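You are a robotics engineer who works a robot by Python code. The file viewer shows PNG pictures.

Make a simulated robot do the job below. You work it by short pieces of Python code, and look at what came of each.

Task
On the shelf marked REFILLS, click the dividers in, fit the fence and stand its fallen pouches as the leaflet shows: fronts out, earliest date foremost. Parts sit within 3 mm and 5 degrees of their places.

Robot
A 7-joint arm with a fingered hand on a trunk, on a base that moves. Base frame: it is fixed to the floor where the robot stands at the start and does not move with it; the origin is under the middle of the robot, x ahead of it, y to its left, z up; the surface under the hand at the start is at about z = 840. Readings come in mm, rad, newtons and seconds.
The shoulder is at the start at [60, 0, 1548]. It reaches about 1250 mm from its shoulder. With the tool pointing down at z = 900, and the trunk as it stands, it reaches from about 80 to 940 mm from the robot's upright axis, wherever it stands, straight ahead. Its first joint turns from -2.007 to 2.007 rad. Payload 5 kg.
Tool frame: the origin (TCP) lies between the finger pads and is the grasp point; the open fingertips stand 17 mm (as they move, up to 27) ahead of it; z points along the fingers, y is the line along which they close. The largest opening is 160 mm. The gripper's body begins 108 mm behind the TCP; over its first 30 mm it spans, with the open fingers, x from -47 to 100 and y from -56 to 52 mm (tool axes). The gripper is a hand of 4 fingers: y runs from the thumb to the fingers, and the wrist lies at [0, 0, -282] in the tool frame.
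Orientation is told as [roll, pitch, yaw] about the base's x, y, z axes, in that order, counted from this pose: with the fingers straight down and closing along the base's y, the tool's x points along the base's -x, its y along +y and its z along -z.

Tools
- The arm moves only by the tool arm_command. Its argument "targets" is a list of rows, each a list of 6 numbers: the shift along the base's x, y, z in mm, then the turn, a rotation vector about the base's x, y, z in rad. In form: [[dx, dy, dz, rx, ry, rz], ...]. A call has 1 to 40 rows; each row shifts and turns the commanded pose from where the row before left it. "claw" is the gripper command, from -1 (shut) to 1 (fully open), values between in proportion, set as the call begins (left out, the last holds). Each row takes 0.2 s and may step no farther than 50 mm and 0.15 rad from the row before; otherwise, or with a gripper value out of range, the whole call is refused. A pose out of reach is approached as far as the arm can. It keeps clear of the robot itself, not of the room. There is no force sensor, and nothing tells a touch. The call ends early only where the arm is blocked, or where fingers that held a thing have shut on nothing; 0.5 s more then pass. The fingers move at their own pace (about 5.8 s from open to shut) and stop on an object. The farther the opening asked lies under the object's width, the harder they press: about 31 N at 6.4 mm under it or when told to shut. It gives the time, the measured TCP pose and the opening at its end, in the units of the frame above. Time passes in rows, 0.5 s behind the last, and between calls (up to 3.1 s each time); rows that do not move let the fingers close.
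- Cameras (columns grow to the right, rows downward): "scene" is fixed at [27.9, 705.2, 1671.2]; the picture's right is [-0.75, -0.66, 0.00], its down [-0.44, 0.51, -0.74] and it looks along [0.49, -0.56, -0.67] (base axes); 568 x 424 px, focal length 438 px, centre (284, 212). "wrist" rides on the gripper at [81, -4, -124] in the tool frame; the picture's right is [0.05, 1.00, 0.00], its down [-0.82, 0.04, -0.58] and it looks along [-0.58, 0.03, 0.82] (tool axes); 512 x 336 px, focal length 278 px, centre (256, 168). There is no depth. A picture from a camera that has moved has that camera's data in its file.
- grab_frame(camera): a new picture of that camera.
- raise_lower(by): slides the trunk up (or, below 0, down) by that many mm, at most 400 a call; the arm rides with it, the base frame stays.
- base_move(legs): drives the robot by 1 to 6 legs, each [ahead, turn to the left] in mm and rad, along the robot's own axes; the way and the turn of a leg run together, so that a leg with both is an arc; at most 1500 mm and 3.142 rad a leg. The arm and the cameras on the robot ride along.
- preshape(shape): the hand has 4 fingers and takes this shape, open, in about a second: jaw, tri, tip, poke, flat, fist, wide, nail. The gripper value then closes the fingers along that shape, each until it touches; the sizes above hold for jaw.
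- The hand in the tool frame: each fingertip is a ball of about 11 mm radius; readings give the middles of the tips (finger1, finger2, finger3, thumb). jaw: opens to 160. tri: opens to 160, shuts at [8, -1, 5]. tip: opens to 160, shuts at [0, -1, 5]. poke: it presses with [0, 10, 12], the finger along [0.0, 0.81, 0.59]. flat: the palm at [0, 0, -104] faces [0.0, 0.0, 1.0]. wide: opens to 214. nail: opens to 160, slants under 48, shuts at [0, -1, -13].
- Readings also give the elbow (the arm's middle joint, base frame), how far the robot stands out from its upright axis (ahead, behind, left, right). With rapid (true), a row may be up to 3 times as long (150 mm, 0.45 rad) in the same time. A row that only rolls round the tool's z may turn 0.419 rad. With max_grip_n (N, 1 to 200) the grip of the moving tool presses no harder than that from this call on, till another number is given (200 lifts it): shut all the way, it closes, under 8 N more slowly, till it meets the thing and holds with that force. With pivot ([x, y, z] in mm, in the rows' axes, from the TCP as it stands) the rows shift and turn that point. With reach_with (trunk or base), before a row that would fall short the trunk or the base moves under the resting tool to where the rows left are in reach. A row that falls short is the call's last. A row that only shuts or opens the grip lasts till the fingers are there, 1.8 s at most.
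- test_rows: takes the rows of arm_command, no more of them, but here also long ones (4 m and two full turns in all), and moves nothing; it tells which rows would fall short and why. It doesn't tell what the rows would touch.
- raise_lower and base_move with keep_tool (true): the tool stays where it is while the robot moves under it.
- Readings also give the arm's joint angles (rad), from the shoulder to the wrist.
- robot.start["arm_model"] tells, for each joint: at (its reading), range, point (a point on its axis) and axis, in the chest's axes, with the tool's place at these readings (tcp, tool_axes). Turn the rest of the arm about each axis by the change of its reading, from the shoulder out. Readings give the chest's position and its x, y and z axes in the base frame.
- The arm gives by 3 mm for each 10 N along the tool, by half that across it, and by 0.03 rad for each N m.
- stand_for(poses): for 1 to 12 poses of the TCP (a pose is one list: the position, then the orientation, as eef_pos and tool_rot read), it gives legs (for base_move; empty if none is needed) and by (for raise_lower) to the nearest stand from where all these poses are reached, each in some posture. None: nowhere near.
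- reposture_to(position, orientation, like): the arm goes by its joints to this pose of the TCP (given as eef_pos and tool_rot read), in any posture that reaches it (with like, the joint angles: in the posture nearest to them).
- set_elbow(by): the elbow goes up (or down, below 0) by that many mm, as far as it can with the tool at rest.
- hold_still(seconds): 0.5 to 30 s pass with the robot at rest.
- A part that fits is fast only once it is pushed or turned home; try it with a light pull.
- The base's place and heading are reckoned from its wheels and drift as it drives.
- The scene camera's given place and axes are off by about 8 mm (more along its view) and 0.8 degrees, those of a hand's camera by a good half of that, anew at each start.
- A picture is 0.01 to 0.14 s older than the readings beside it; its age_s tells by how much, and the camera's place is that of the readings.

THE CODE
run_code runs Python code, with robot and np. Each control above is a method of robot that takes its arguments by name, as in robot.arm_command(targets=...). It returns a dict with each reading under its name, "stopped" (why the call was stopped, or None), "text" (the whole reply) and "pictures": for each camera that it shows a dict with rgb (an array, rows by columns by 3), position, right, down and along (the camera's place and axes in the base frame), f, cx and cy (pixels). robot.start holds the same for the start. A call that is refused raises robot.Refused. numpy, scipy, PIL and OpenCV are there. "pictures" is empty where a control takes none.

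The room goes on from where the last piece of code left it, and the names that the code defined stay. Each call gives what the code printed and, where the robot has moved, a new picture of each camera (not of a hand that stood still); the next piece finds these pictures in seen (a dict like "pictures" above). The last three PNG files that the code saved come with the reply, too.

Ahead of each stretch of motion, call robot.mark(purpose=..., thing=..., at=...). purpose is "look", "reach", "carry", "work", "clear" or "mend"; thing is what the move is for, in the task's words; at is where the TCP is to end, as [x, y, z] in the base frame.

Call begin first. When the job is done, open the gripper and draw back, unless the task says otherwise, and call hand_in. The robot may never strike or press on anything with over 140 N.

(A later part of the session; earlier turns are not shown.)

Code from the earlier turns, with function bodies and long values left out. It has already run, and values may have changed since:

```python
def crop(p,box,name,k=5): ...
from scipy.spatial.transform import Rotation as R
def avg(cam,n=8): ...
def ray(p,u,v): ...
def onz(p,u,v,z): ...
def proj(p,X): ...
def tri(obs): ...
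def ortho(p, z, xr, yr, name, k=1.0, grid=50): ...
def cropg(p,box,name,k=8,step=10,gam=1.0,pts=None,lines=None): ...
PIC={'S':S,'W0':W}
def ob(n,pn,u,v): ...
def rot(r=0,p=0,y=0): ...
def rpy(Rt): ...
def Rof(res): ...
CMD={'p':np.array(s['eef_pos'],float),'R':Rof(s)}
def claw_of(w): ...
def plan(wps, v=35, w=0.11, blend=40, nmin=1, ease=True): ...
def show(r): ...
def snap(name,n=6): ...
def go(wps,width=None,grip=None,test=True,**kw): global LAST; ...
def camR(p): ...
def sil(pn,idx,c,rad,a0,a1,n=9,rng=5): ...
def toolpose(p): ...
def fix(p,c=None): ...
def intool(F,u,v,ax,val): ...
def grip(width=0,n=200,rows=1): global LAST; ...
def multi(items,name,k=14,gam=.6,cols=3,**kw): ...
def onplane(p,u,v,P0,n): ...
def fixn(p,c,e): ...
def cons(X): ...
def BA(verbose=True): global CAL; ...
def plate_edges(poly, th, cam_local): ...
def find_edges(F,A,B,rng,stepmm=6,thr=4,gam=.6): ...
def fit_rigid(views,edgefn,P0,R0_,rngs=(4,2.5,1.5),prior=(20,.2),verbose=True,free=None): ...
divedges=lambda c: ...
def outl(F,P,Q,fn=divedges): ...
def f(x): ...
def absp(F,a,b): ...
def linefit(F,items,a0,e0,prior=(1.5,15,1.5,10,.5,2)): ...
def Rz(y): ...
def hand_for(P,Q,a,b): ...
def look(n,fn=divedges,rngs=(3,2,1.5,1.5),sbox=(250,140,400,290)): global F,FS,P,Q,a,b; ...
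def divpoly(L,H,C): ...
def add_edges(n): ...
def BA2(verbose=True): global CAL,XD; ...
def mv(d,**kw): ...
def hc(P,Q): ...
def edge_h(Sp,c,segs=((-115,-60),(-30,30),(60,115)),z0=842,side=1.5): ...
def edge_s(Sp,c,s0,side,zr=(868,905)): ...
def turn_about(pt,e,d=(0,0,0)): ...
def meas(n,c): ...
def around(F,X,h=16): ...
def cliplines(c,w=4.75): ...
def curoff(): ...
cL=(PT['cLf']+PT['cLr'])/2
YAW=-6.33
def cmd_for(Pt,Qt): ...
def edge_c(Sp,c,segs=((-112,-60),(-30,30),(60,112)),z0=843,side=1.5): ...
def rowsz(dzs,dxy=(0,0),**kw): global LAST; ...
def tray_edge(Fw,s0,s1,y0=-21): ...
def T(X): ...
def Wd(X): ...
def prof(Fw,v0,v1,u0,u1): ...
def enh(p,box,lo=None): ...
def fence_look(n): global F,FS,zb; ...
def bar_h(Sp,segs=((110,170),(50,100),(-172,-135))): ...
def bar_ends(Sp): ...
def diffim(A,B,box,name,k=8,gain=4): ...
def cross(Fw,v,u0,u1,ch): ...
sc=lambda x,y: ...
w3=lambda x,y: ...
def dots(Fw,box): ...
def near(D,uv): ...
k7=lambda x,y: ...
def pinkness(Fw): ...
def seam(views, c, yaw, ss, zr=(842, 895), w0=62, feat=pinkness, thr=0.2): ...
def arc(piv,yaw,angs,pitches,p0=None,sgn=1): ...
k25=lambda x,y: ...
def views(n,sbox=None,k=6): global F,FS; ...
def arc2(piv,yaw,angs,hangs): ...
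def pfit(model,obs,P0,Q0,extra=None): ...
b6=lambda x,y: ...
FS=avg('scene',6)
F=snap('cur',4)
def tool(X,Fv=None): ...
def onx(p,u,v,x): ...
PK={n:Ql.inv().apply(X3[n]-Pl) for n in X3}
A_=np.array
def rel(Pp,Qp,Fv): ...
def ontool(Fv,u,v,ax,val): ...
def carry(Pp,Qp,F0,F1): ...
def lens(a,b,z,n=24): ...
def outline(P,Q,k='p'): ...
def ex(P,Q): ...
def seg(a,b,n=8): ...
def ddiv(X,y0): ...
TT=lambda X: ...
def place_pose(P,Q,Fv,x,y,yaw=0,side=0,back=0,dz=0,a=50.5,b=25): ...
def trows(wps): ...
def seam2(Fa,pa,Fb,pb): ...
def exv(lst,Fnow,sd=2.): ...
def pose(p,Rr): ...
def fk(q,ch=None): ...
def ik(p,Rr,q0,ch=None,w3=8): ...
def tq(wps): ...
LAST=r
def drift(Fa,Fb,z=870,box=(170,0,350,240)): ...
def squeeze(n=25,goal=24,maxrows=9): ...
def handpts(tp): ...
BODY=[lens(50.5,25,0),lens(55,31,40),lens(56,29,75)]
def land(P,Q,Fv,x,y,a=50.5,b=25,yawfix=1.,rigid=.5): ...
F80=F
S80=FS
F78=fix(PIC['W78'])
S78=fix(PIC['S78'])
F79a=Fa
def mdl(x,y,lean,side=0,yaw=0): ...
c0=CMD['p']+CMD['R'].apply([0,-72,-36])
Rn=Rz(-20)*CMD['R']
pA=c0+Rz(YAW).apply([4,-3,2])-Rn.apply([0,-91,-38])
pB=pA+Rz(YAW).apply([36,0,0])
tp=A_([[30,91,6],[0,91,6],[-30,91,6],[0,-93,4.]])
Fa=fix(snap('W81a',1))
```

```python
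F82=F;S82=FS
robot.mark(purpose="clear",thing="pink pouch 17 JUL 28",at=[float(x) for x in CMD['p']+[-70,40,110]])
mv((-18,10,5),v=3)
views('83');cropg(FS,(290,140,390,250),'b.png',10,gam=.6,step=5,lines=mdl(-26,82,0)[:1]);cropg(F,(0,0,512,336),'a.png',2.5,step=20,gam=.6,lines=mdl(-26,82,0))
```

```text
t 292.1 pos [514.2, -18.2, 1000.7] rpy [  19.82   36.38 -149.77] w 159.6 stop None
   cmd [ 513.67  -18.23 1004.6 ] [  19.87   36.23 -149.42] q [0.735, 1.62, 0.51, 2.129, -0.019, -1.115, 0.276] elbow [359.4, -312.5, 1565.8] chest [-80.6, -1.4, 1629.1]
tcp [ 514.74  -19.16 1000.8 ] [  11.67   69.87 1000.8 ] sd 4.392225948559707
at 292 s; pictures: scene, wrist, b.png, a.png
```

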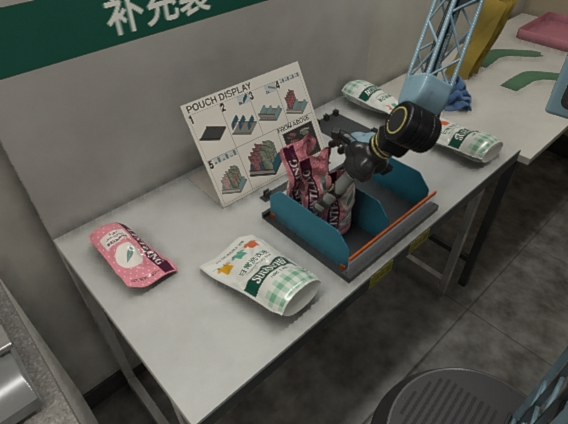

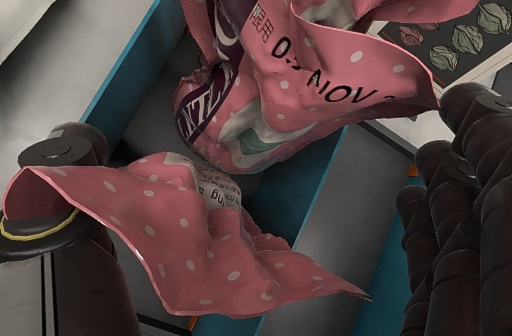

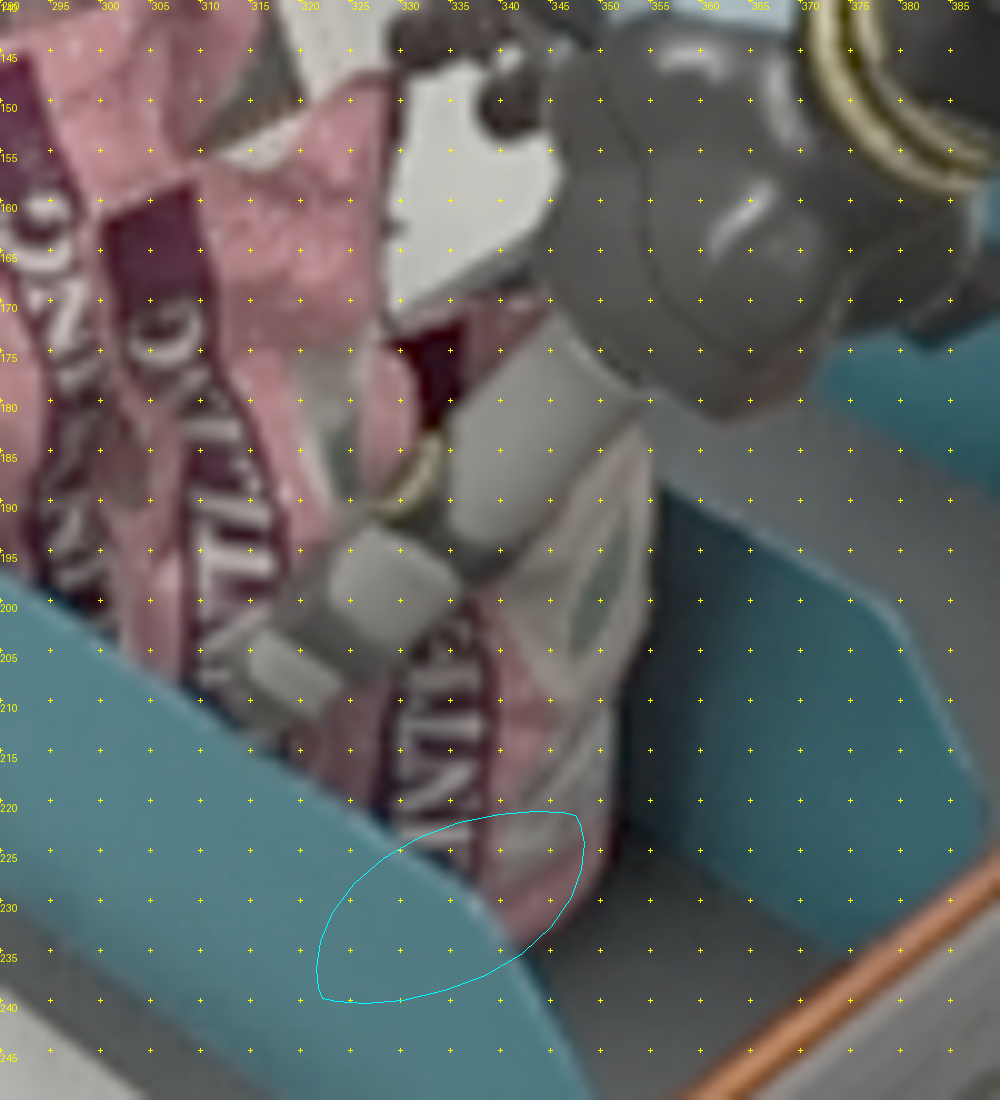

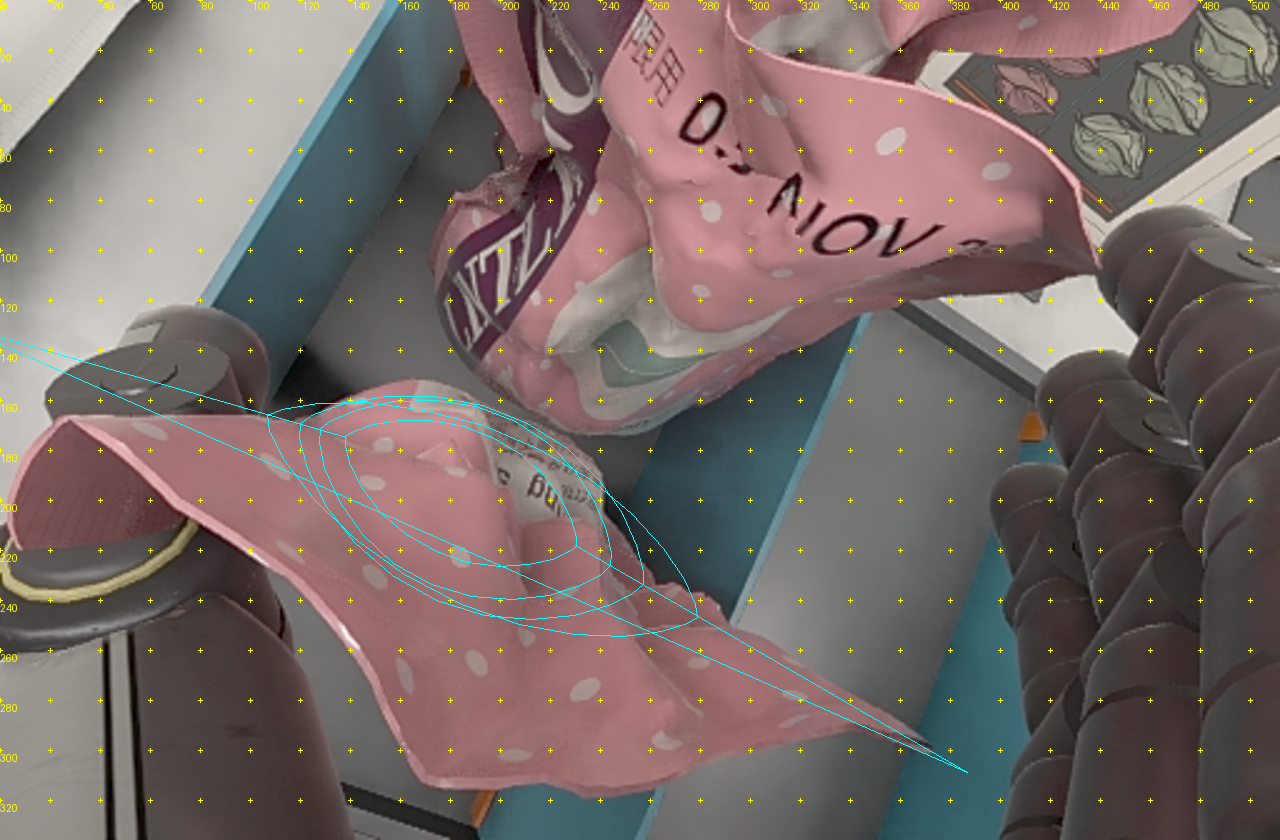

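```python
F83=F;S83=FS
mv((-14,2,3),v=3)
views('84');cropg(FS,(290,140,390,250),'b.png',10,gam=.6,step=5,lines=mdl(-26,82,0)[:1]);cropg(F,(0,0,512,336),'a.png',2.5,step=20,gam=.6,lines=mdl(-26,82,0))
```

```text
t 293.7 pos [499.5, -14.8, 1004.4] rpy [  19.82   36.38 -149.77] w 159.7 stop None
   cmd [ 499.98  -14.7  1007.6 ] [  19.87   36.23 -149.42] q [0.737, 1.625, 0.503, 2.159, -0.026, -1.147, 0.279] elbow [361.8, -318.3, 1564.0] chest [-80.8, -1.6, 1629.2]
tcp [ 500.5   -14.41 1005.32] [  -3.     73.02 1005.32] sd 1.0922637032213391
at 294 s; pictures: scene, wrist, b.png, a.png
```

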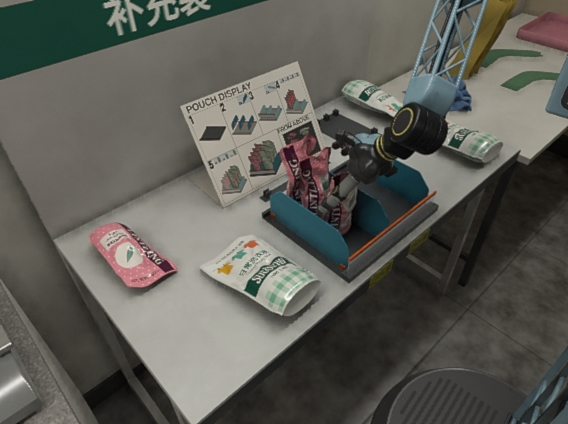

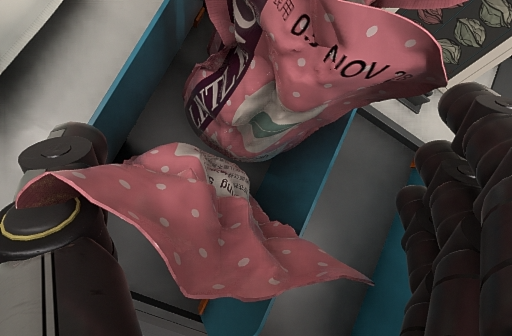

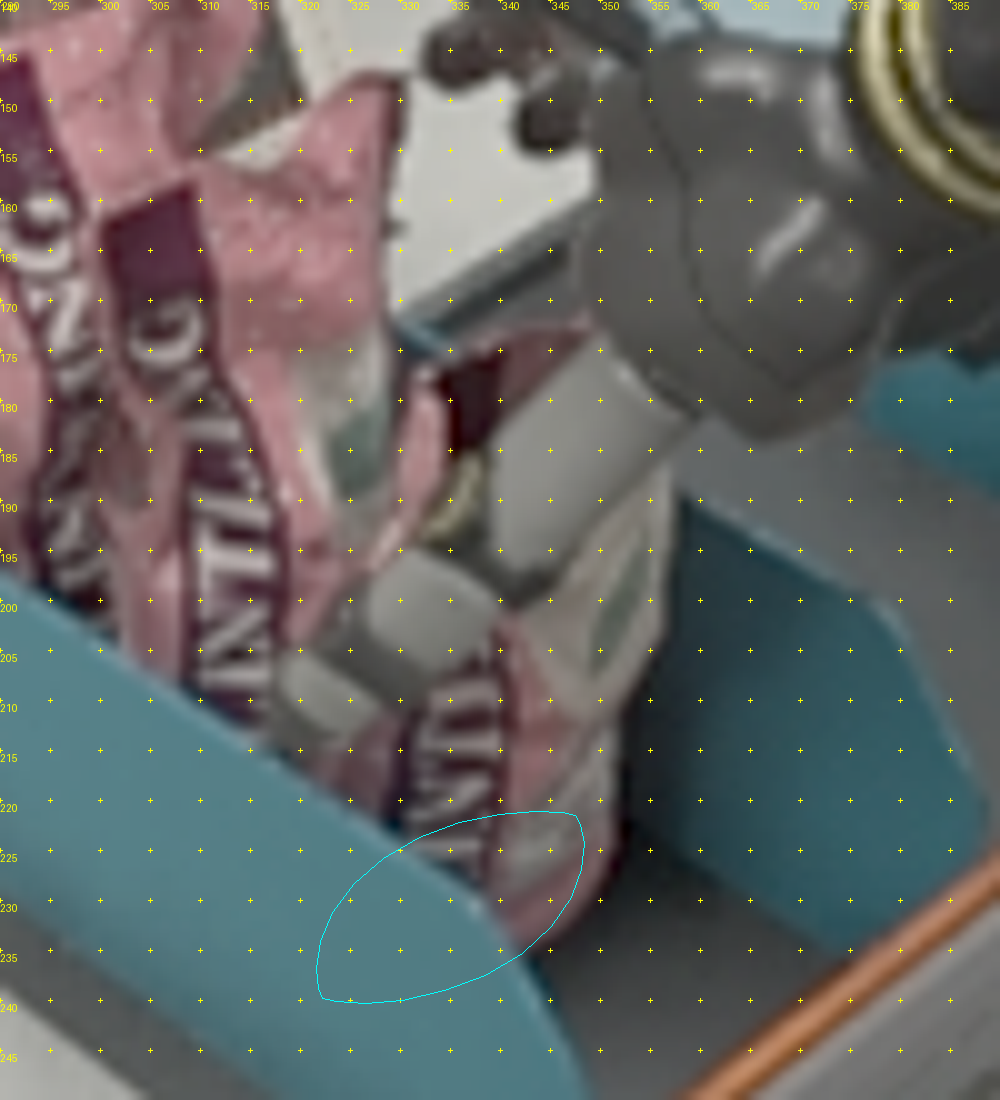

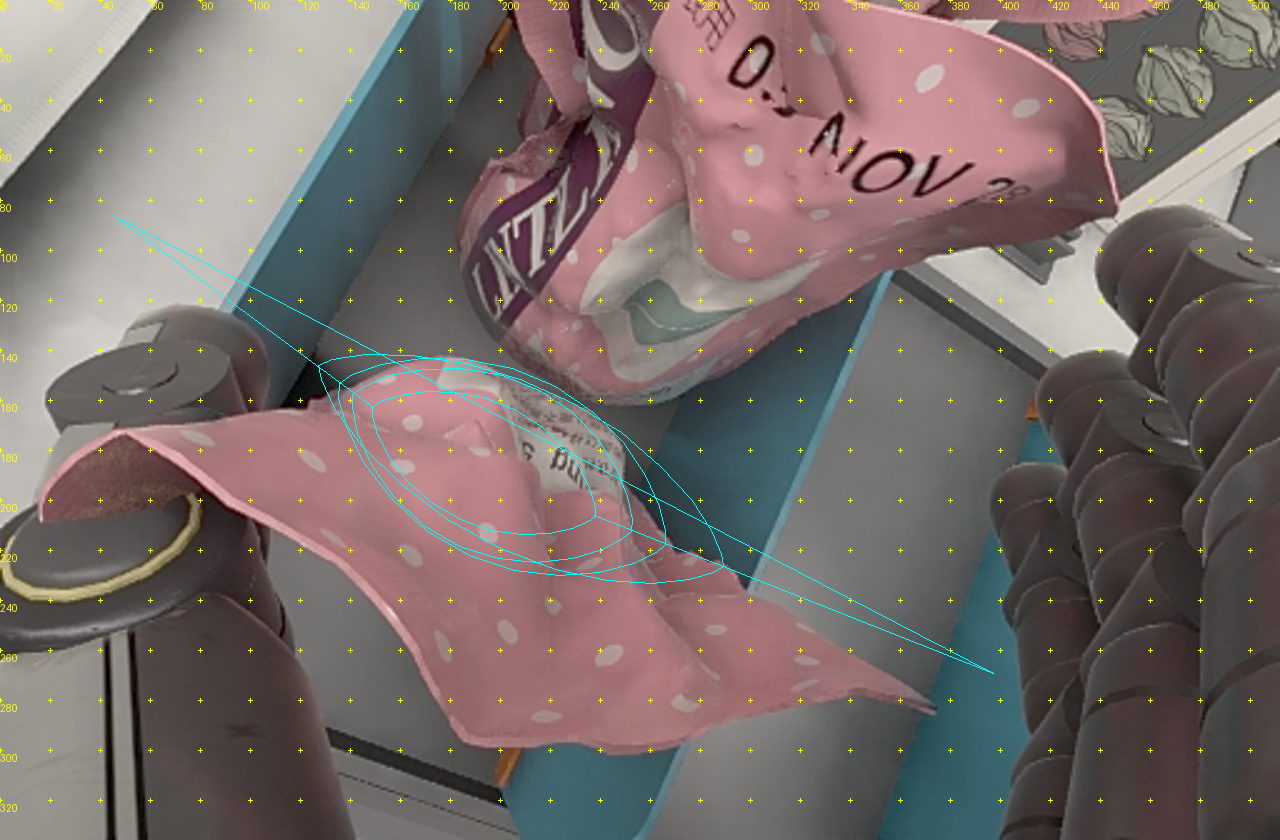

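```python
F84=F;S84=FS
mv((-16,1,6),v=3)
views('85');cropg(FS,(290,140,390,250),'b.png',10,gam=.6,step=5,lines=mdl(-26,82,0)[:1]);cropg(F,(0,0,512,336),'a.png',2.5,step=20,gam=.6,lines=mdl(-26,82,0))
```

```text
t 295.4 pos [484.9, -14.3, 1010.8] rpy [  19.82   36.38 -149.77] w 159.8 stop None
   cmd [ 484.19  -11.94 1013.6 ] [  19.87   36.23 -149.42] q [0.747, 1.625, 0.494, 2.192, -0.038, -1.178, 0.279] elbow [357.8, -321.9, 1562.7] chest [-80.8, -1.5, 1629.3]
tcp [ 485.85  -13.27 1010.79] [ -17.69   72.54 1010.79] sd 3.2575829148302136
at 295 s; pictures: scene, wrist, b.png, a.png
```

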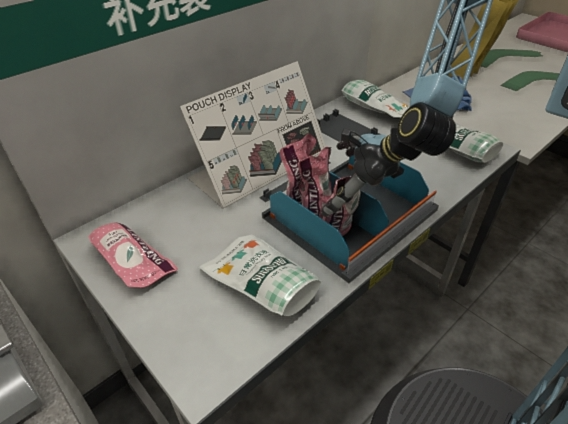

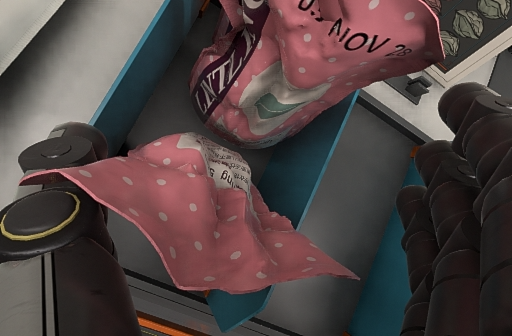

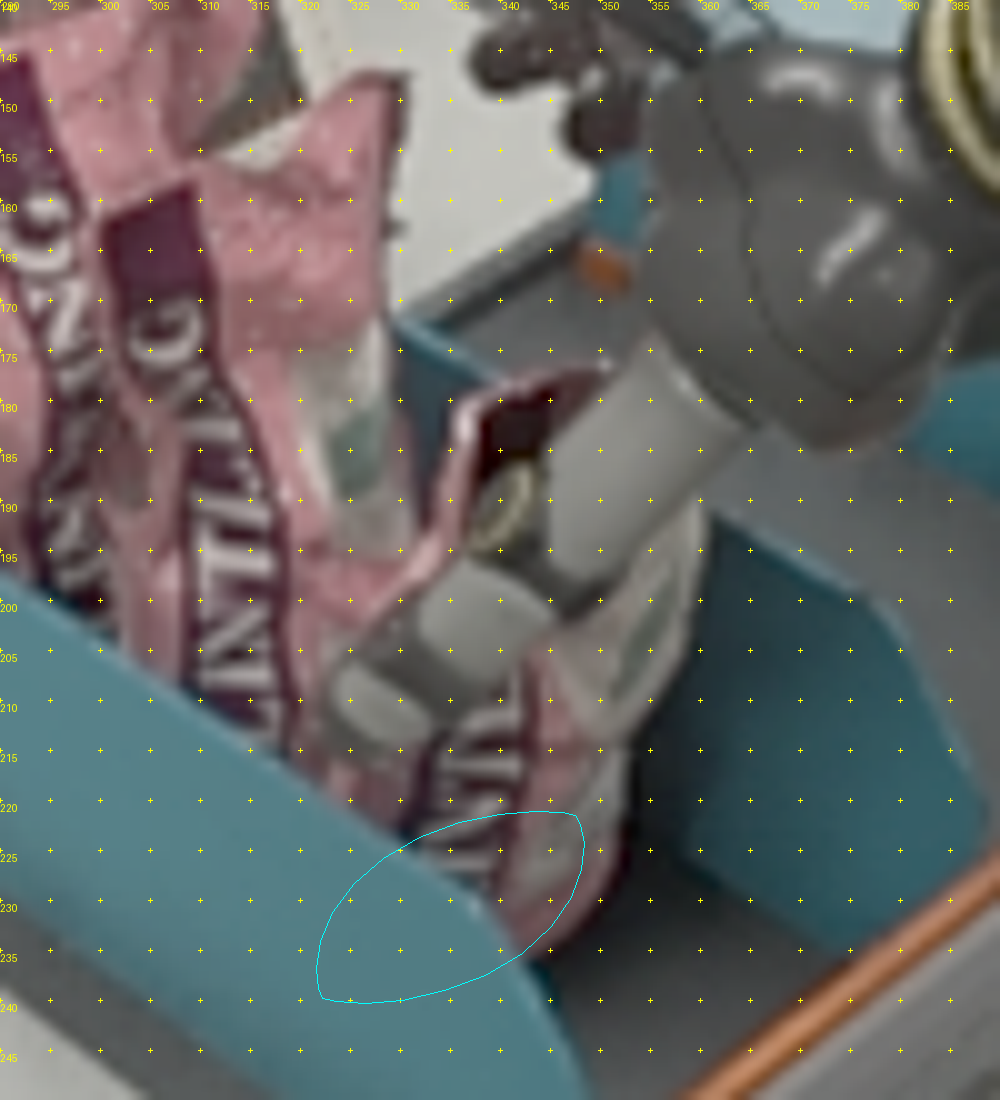

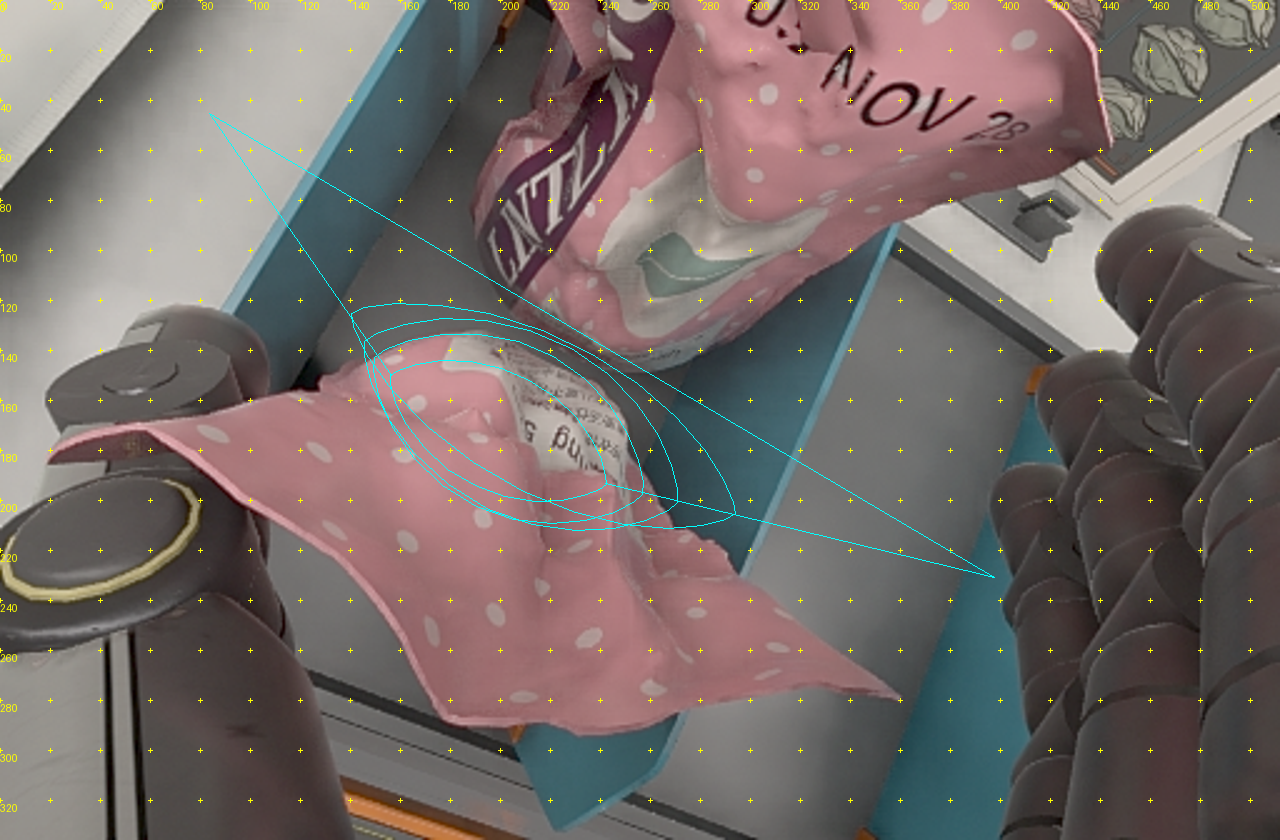

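```python
F85=F;S85=FS
mv((-13,7,5),v=3)
robot.hold_still(seconds=1)
views('86');cropg(FS,(290,140,390,250),'b.png',10,gam=.6,step=5,lines=mdl(-26,82,0)[:1]);cropg(F,(0,0,512,336),'a.png',2.5,step=20,gam=.6,lines=mdl(-26,82,-10))
```

```text
t 297.1 pos [470.6, -4.7, 1017.2] rpy [  19.82   36.38 -149.77] w 159.8 stop None
   cmd [ 472.04   -3.55 1018.6 ] [  19.87   36.23 -149.42] q [0.742, 1.634, 0.494, 2.224, -0.037, -1.218, 0.278] elbow [360.8, -320.5, 1558.5] chest [-80.8, -1.6, 1629.4]
tcp [ 471.47   -4.15 1015.88] [ -32.99   80.01 1015.88] sd 2.0500209585339375
at 298 s; pictures: scene, wrist, b.png, a.png
```

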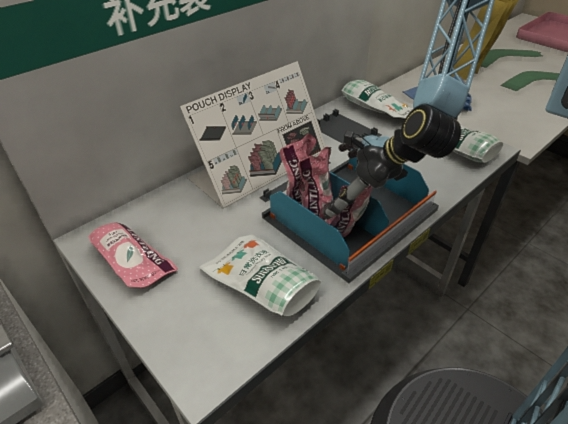

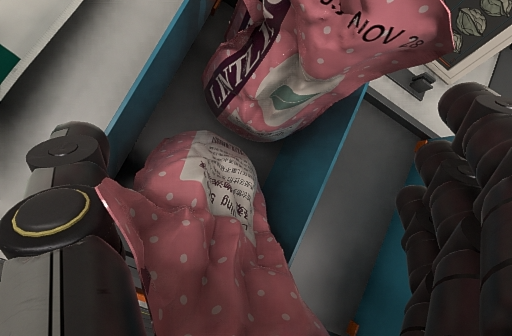

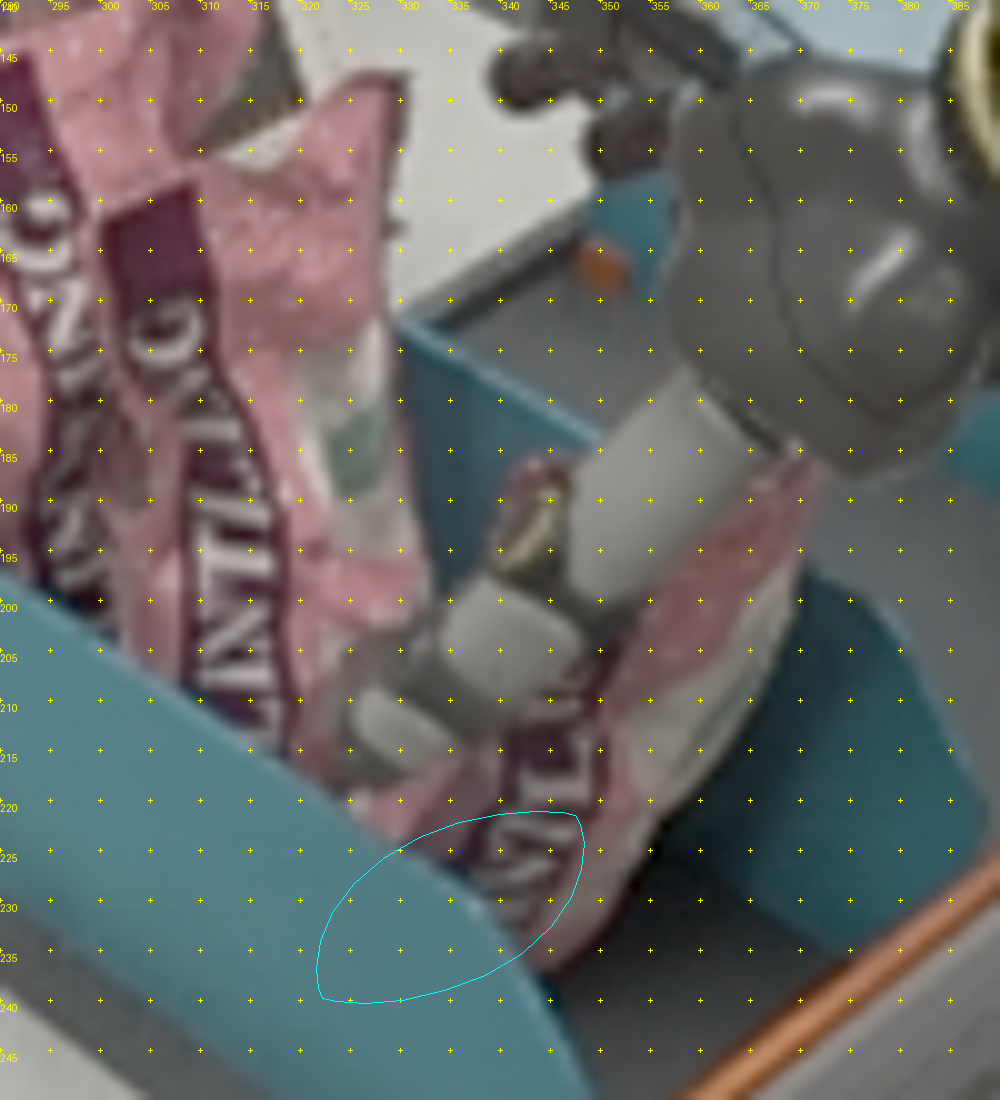

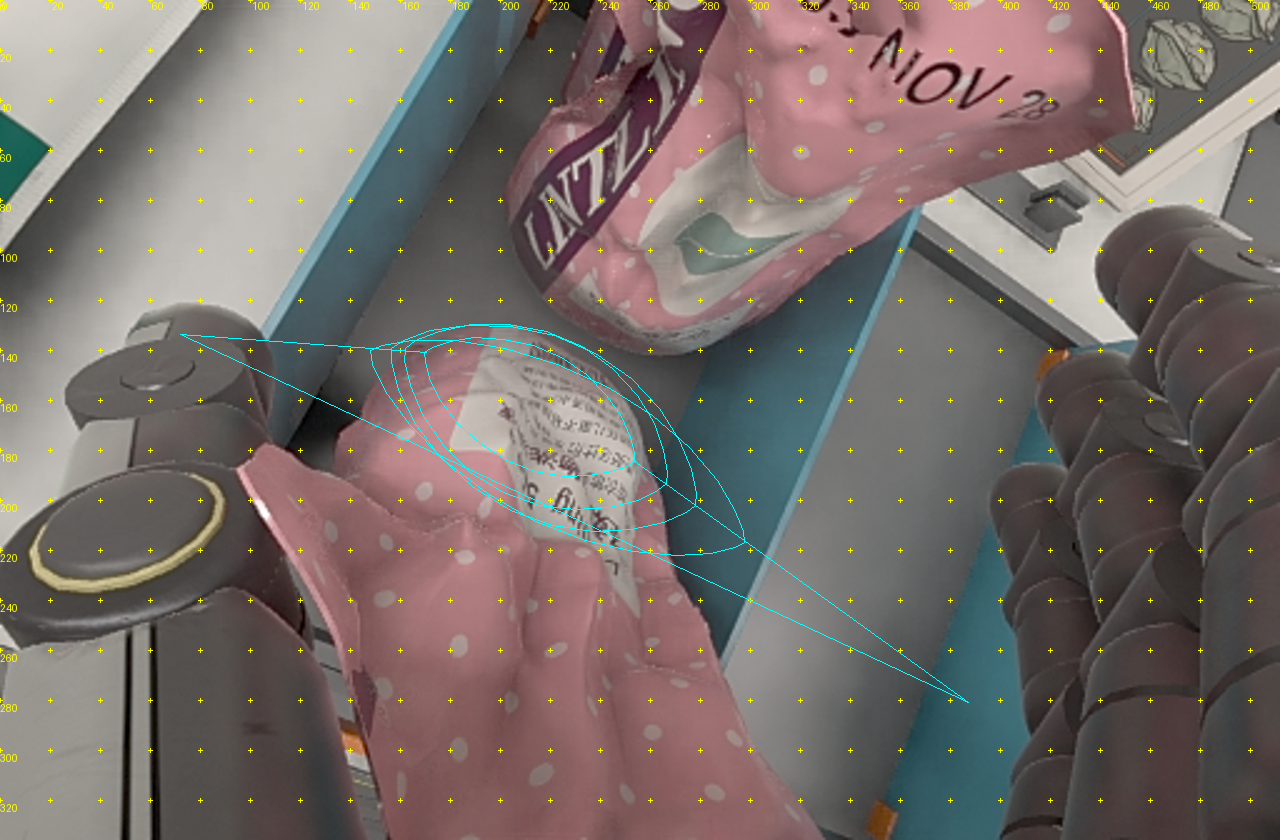

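```python
F86=F;S86=FS
def ony(p,u,v,y):
    o,d=ray(p,u,v);o2=T(o);d2=Rz(-YAW).apply(d);return o2+d2*(y-o2[1])/d2[1]
for uv in [(371,185),(370,198),(364,213),(355,222)]: print(uv,[ony(FS,*uv,y) for y in (60,80,100)])
print('TL',T(tri([(F,102,182),(FS,344,185)])[0]),tri([(F,102,182),(FS,344,185)])[1])
print('thumb joint cap',T(F['tcp']+F['R'].apply(ontool(F,50,213,0,15))),ontool(F,50,213,0,15),ontool(F,62,149,0,12))
cropg(FS,(310,150,400,250),'b.png',11,gam=.6,step=5,lines=mdl(-28,82,-28,0,-5));cropg(F,(0,0,512,336),'a.png',2.5,step=20,gam=.6,lines=mdl(-28,82,-28,0,-5))
```

```text
(371, 185) [array([-100.84,   60.  , 1031.31]), array([-113.91,   80.  , 1050.02]), array([-126.98,  100.  , 1068.73])]
(370, 198) [array([-103.74,   60.  ,  993.29]), array([-116.72,   80.  , 1013.11]), array([-129.7 ,  100.  , 1032.93])]
(364, 213) [array([-93.38,  60.  , 937.97]), array([-106.66,   80.  ,  959.4 ]), array([-119.95,  100.  ,  980.83])]
(355, 222) [array([-70.36,  60.  , 891.24]), array([-84.31,  80.  , 914.03]), array([-98.27, 100.  , 936.82])]
TL [ -74.11  131.54 1056.06] [array([1.6, 9.3]), array([-1.2, -0.2])]
thumb joint cap [ -86.58  142.19 1049.42] [ 15.   -66.64 -56.55] [ 12.   -86.11 -16.84]
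at 298 s; pictures: b.png, a.png
```

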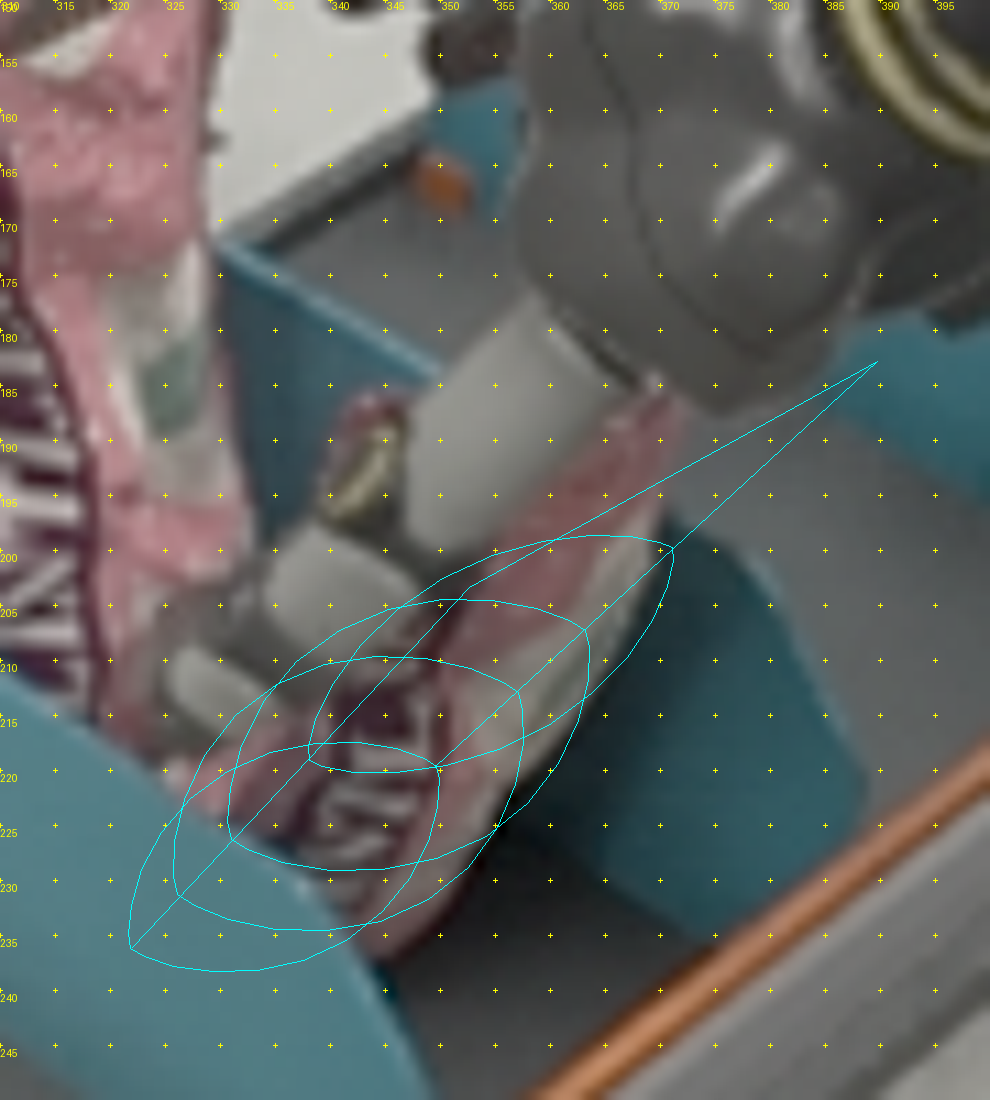

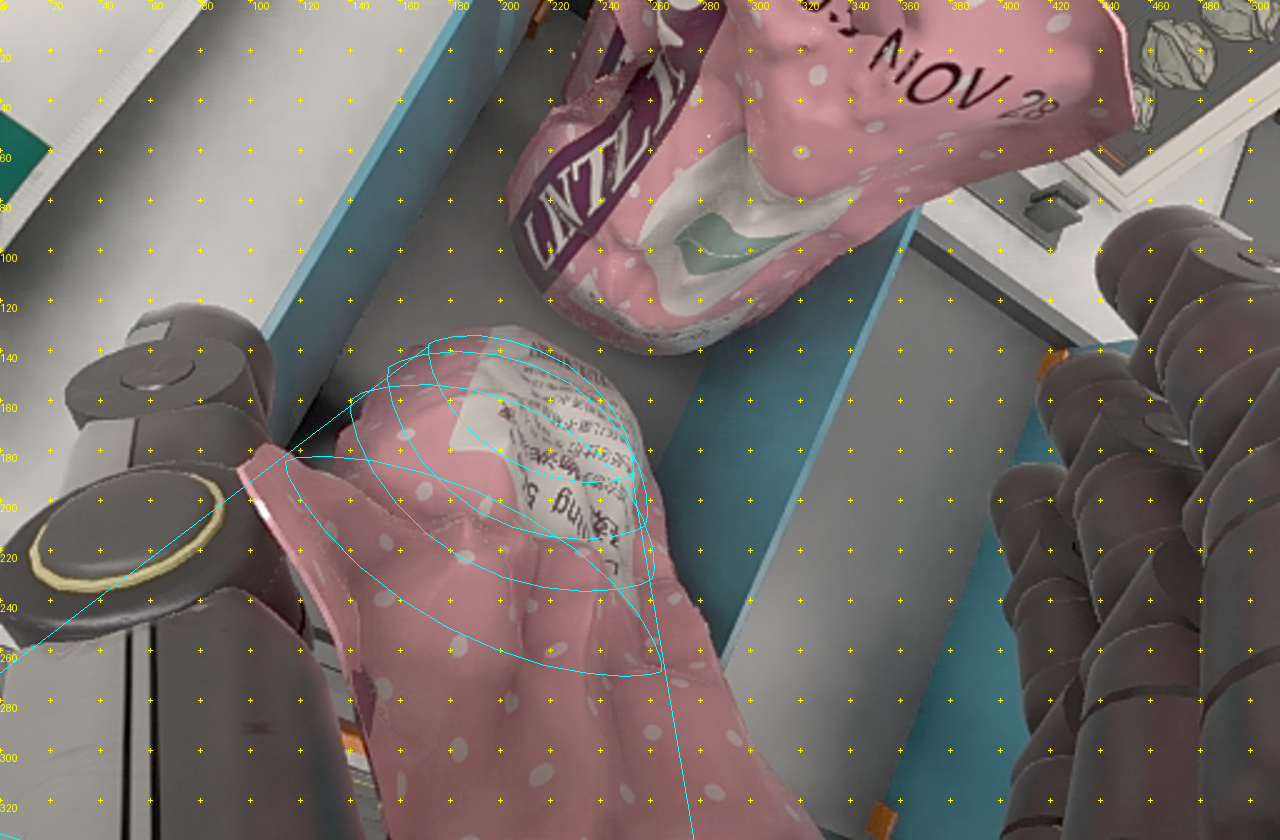

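```python
JT=A_([0,-67,-56.]);o_=CMD['p']-F['tcp']
def atJ(J,Rr): return (Wd(J)-Rr.apply(JT)+o_,Rr)
print(T(F['tcp']+F['R'].apply(JT)))
Ra=rot(0,-3,-158)
wA=atJ([-96,127,1034],Ra);wB=atJ([-66,108,1028],Ra)
for w_ in (wA,wB): print(TT(w_[0]+w_[1].apply(tp)))
robot.mark(purpose="mend",thing="pink pouch 17 JUL 28",at=[float(x) for x in wB[0]])
go([wA,wB],v=5,w=.08,blend=5)
views('87');cropg(FS,(290,140,390,250),'b.png',10,gam=.6,step=5,lines=mdl(-26,82,0)[:1]);cropg(F,(0,0,512,336),'a.png',2.5,step=20,gam=.6,lines=mdl(-26,82,0))
```

```text
[ -96.08  135.34 1040.03]
[[   2.99    1.26  973.24]
 [ -23.38  -12.95  974.81]
 [ -49.75  -27.17  976.38]
 [-110.61  149.06  976.81]]
[[ 32.99 -17.74 967.24]
 [  6.62 -31.95 968.81]
 [-19.75 -46.17 970.38]
 [-80.61 130.06 970.81]]
t 302.7 pos [464.7, -37.2, 971.7] rpy [   0.     -2.98 -157.85] w 158.4 stop None
   cmd [464.69 -35.31 974.8 ] [   0.   -3. -158.] q [0.295, 1.333, 0.234, 1.911, 1.379, -0.264, -0.412] elbow [454.7, -133.3, 1704.8] chest [-80.8, -1.3, 1629.5]
tcp [465.64 -36.37 972.45] [-35.23  47.35 972.45] sd 0.7535032202181039
at 303 s; pictures: scene, wrist, b.png, a.png
```

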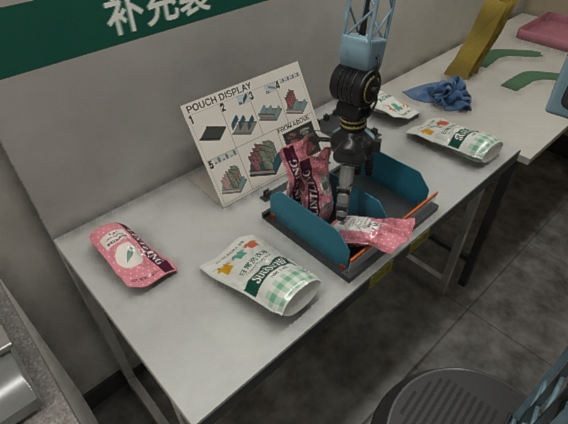

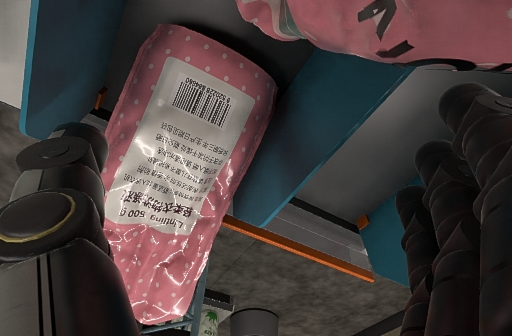

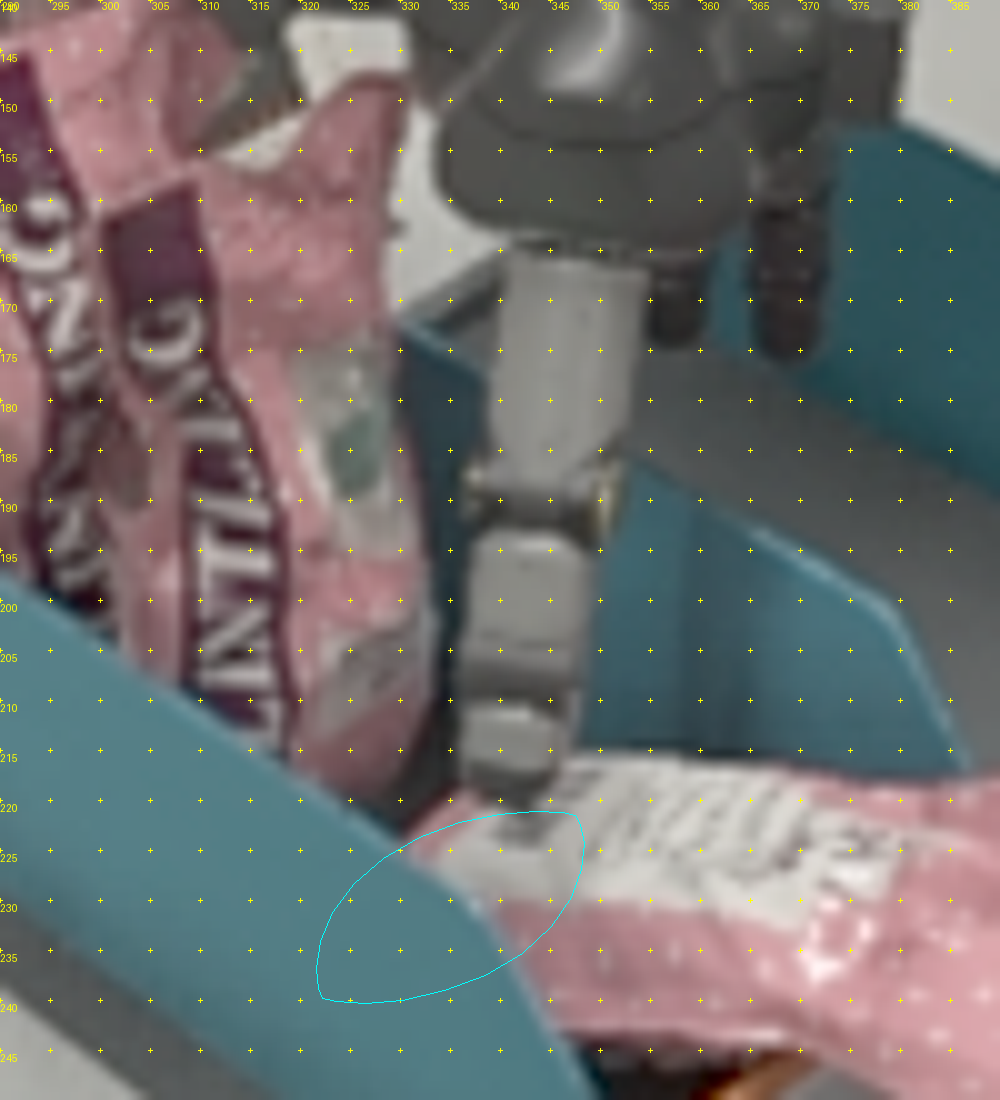

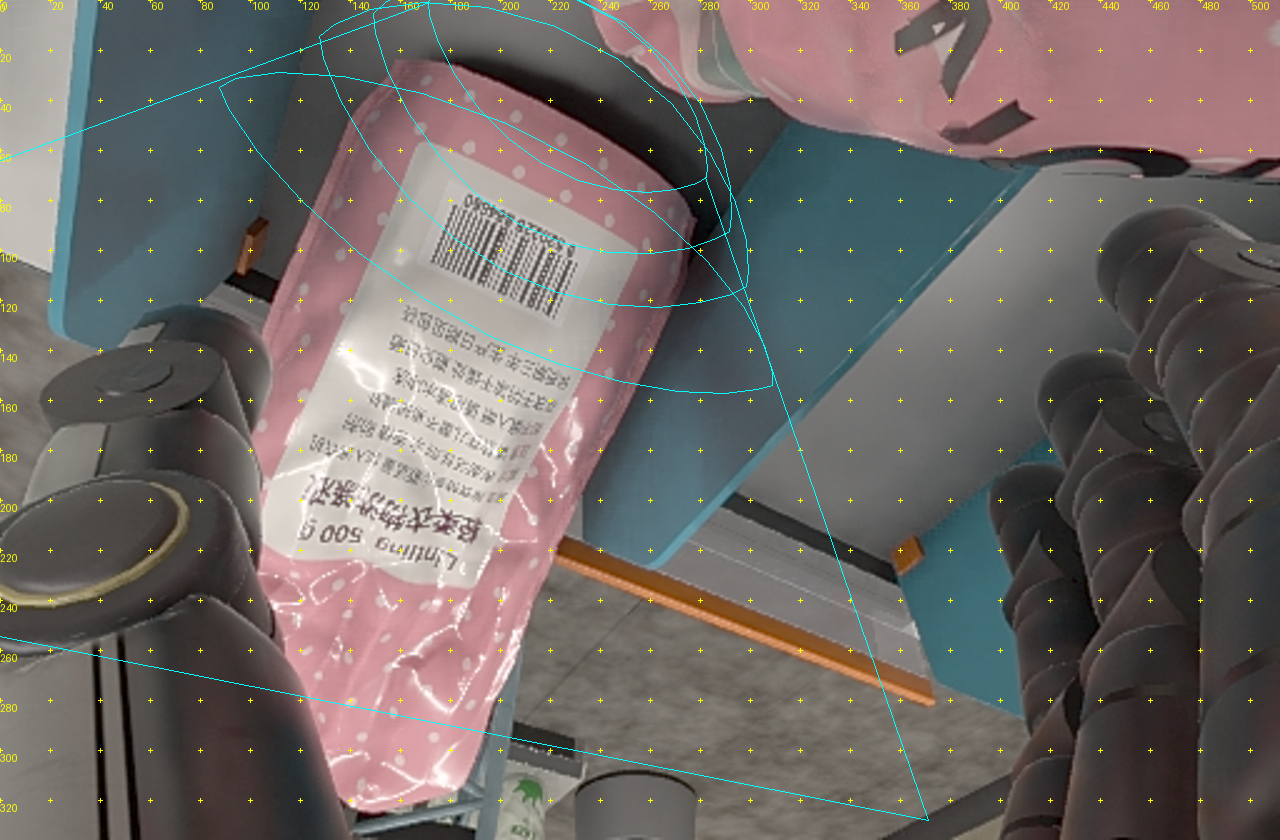

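```python
F87=F;S87=FS
print(bar_h(PIC['S87']),edge_c(PIC['S87'],cL))
cropg(FS,(320,195,430,285),'b.png',11,gam=.7,step=5,lines=mdl(-42,88,-60,0,-3))
cropg(F,(60,0,340,336),'a.png',3.5,step=20,gam=.6,lines=mdl(-42,88,-60,0,-3))
cropg(FS,(320,195,430,285),'c.png',11,gam=.7,step=5)
```

```text
[902.65, 907.57, 897.0] [842.7, 842.8, 843.1]
at 303 s; pictures: b.png, a.png, c.png
```

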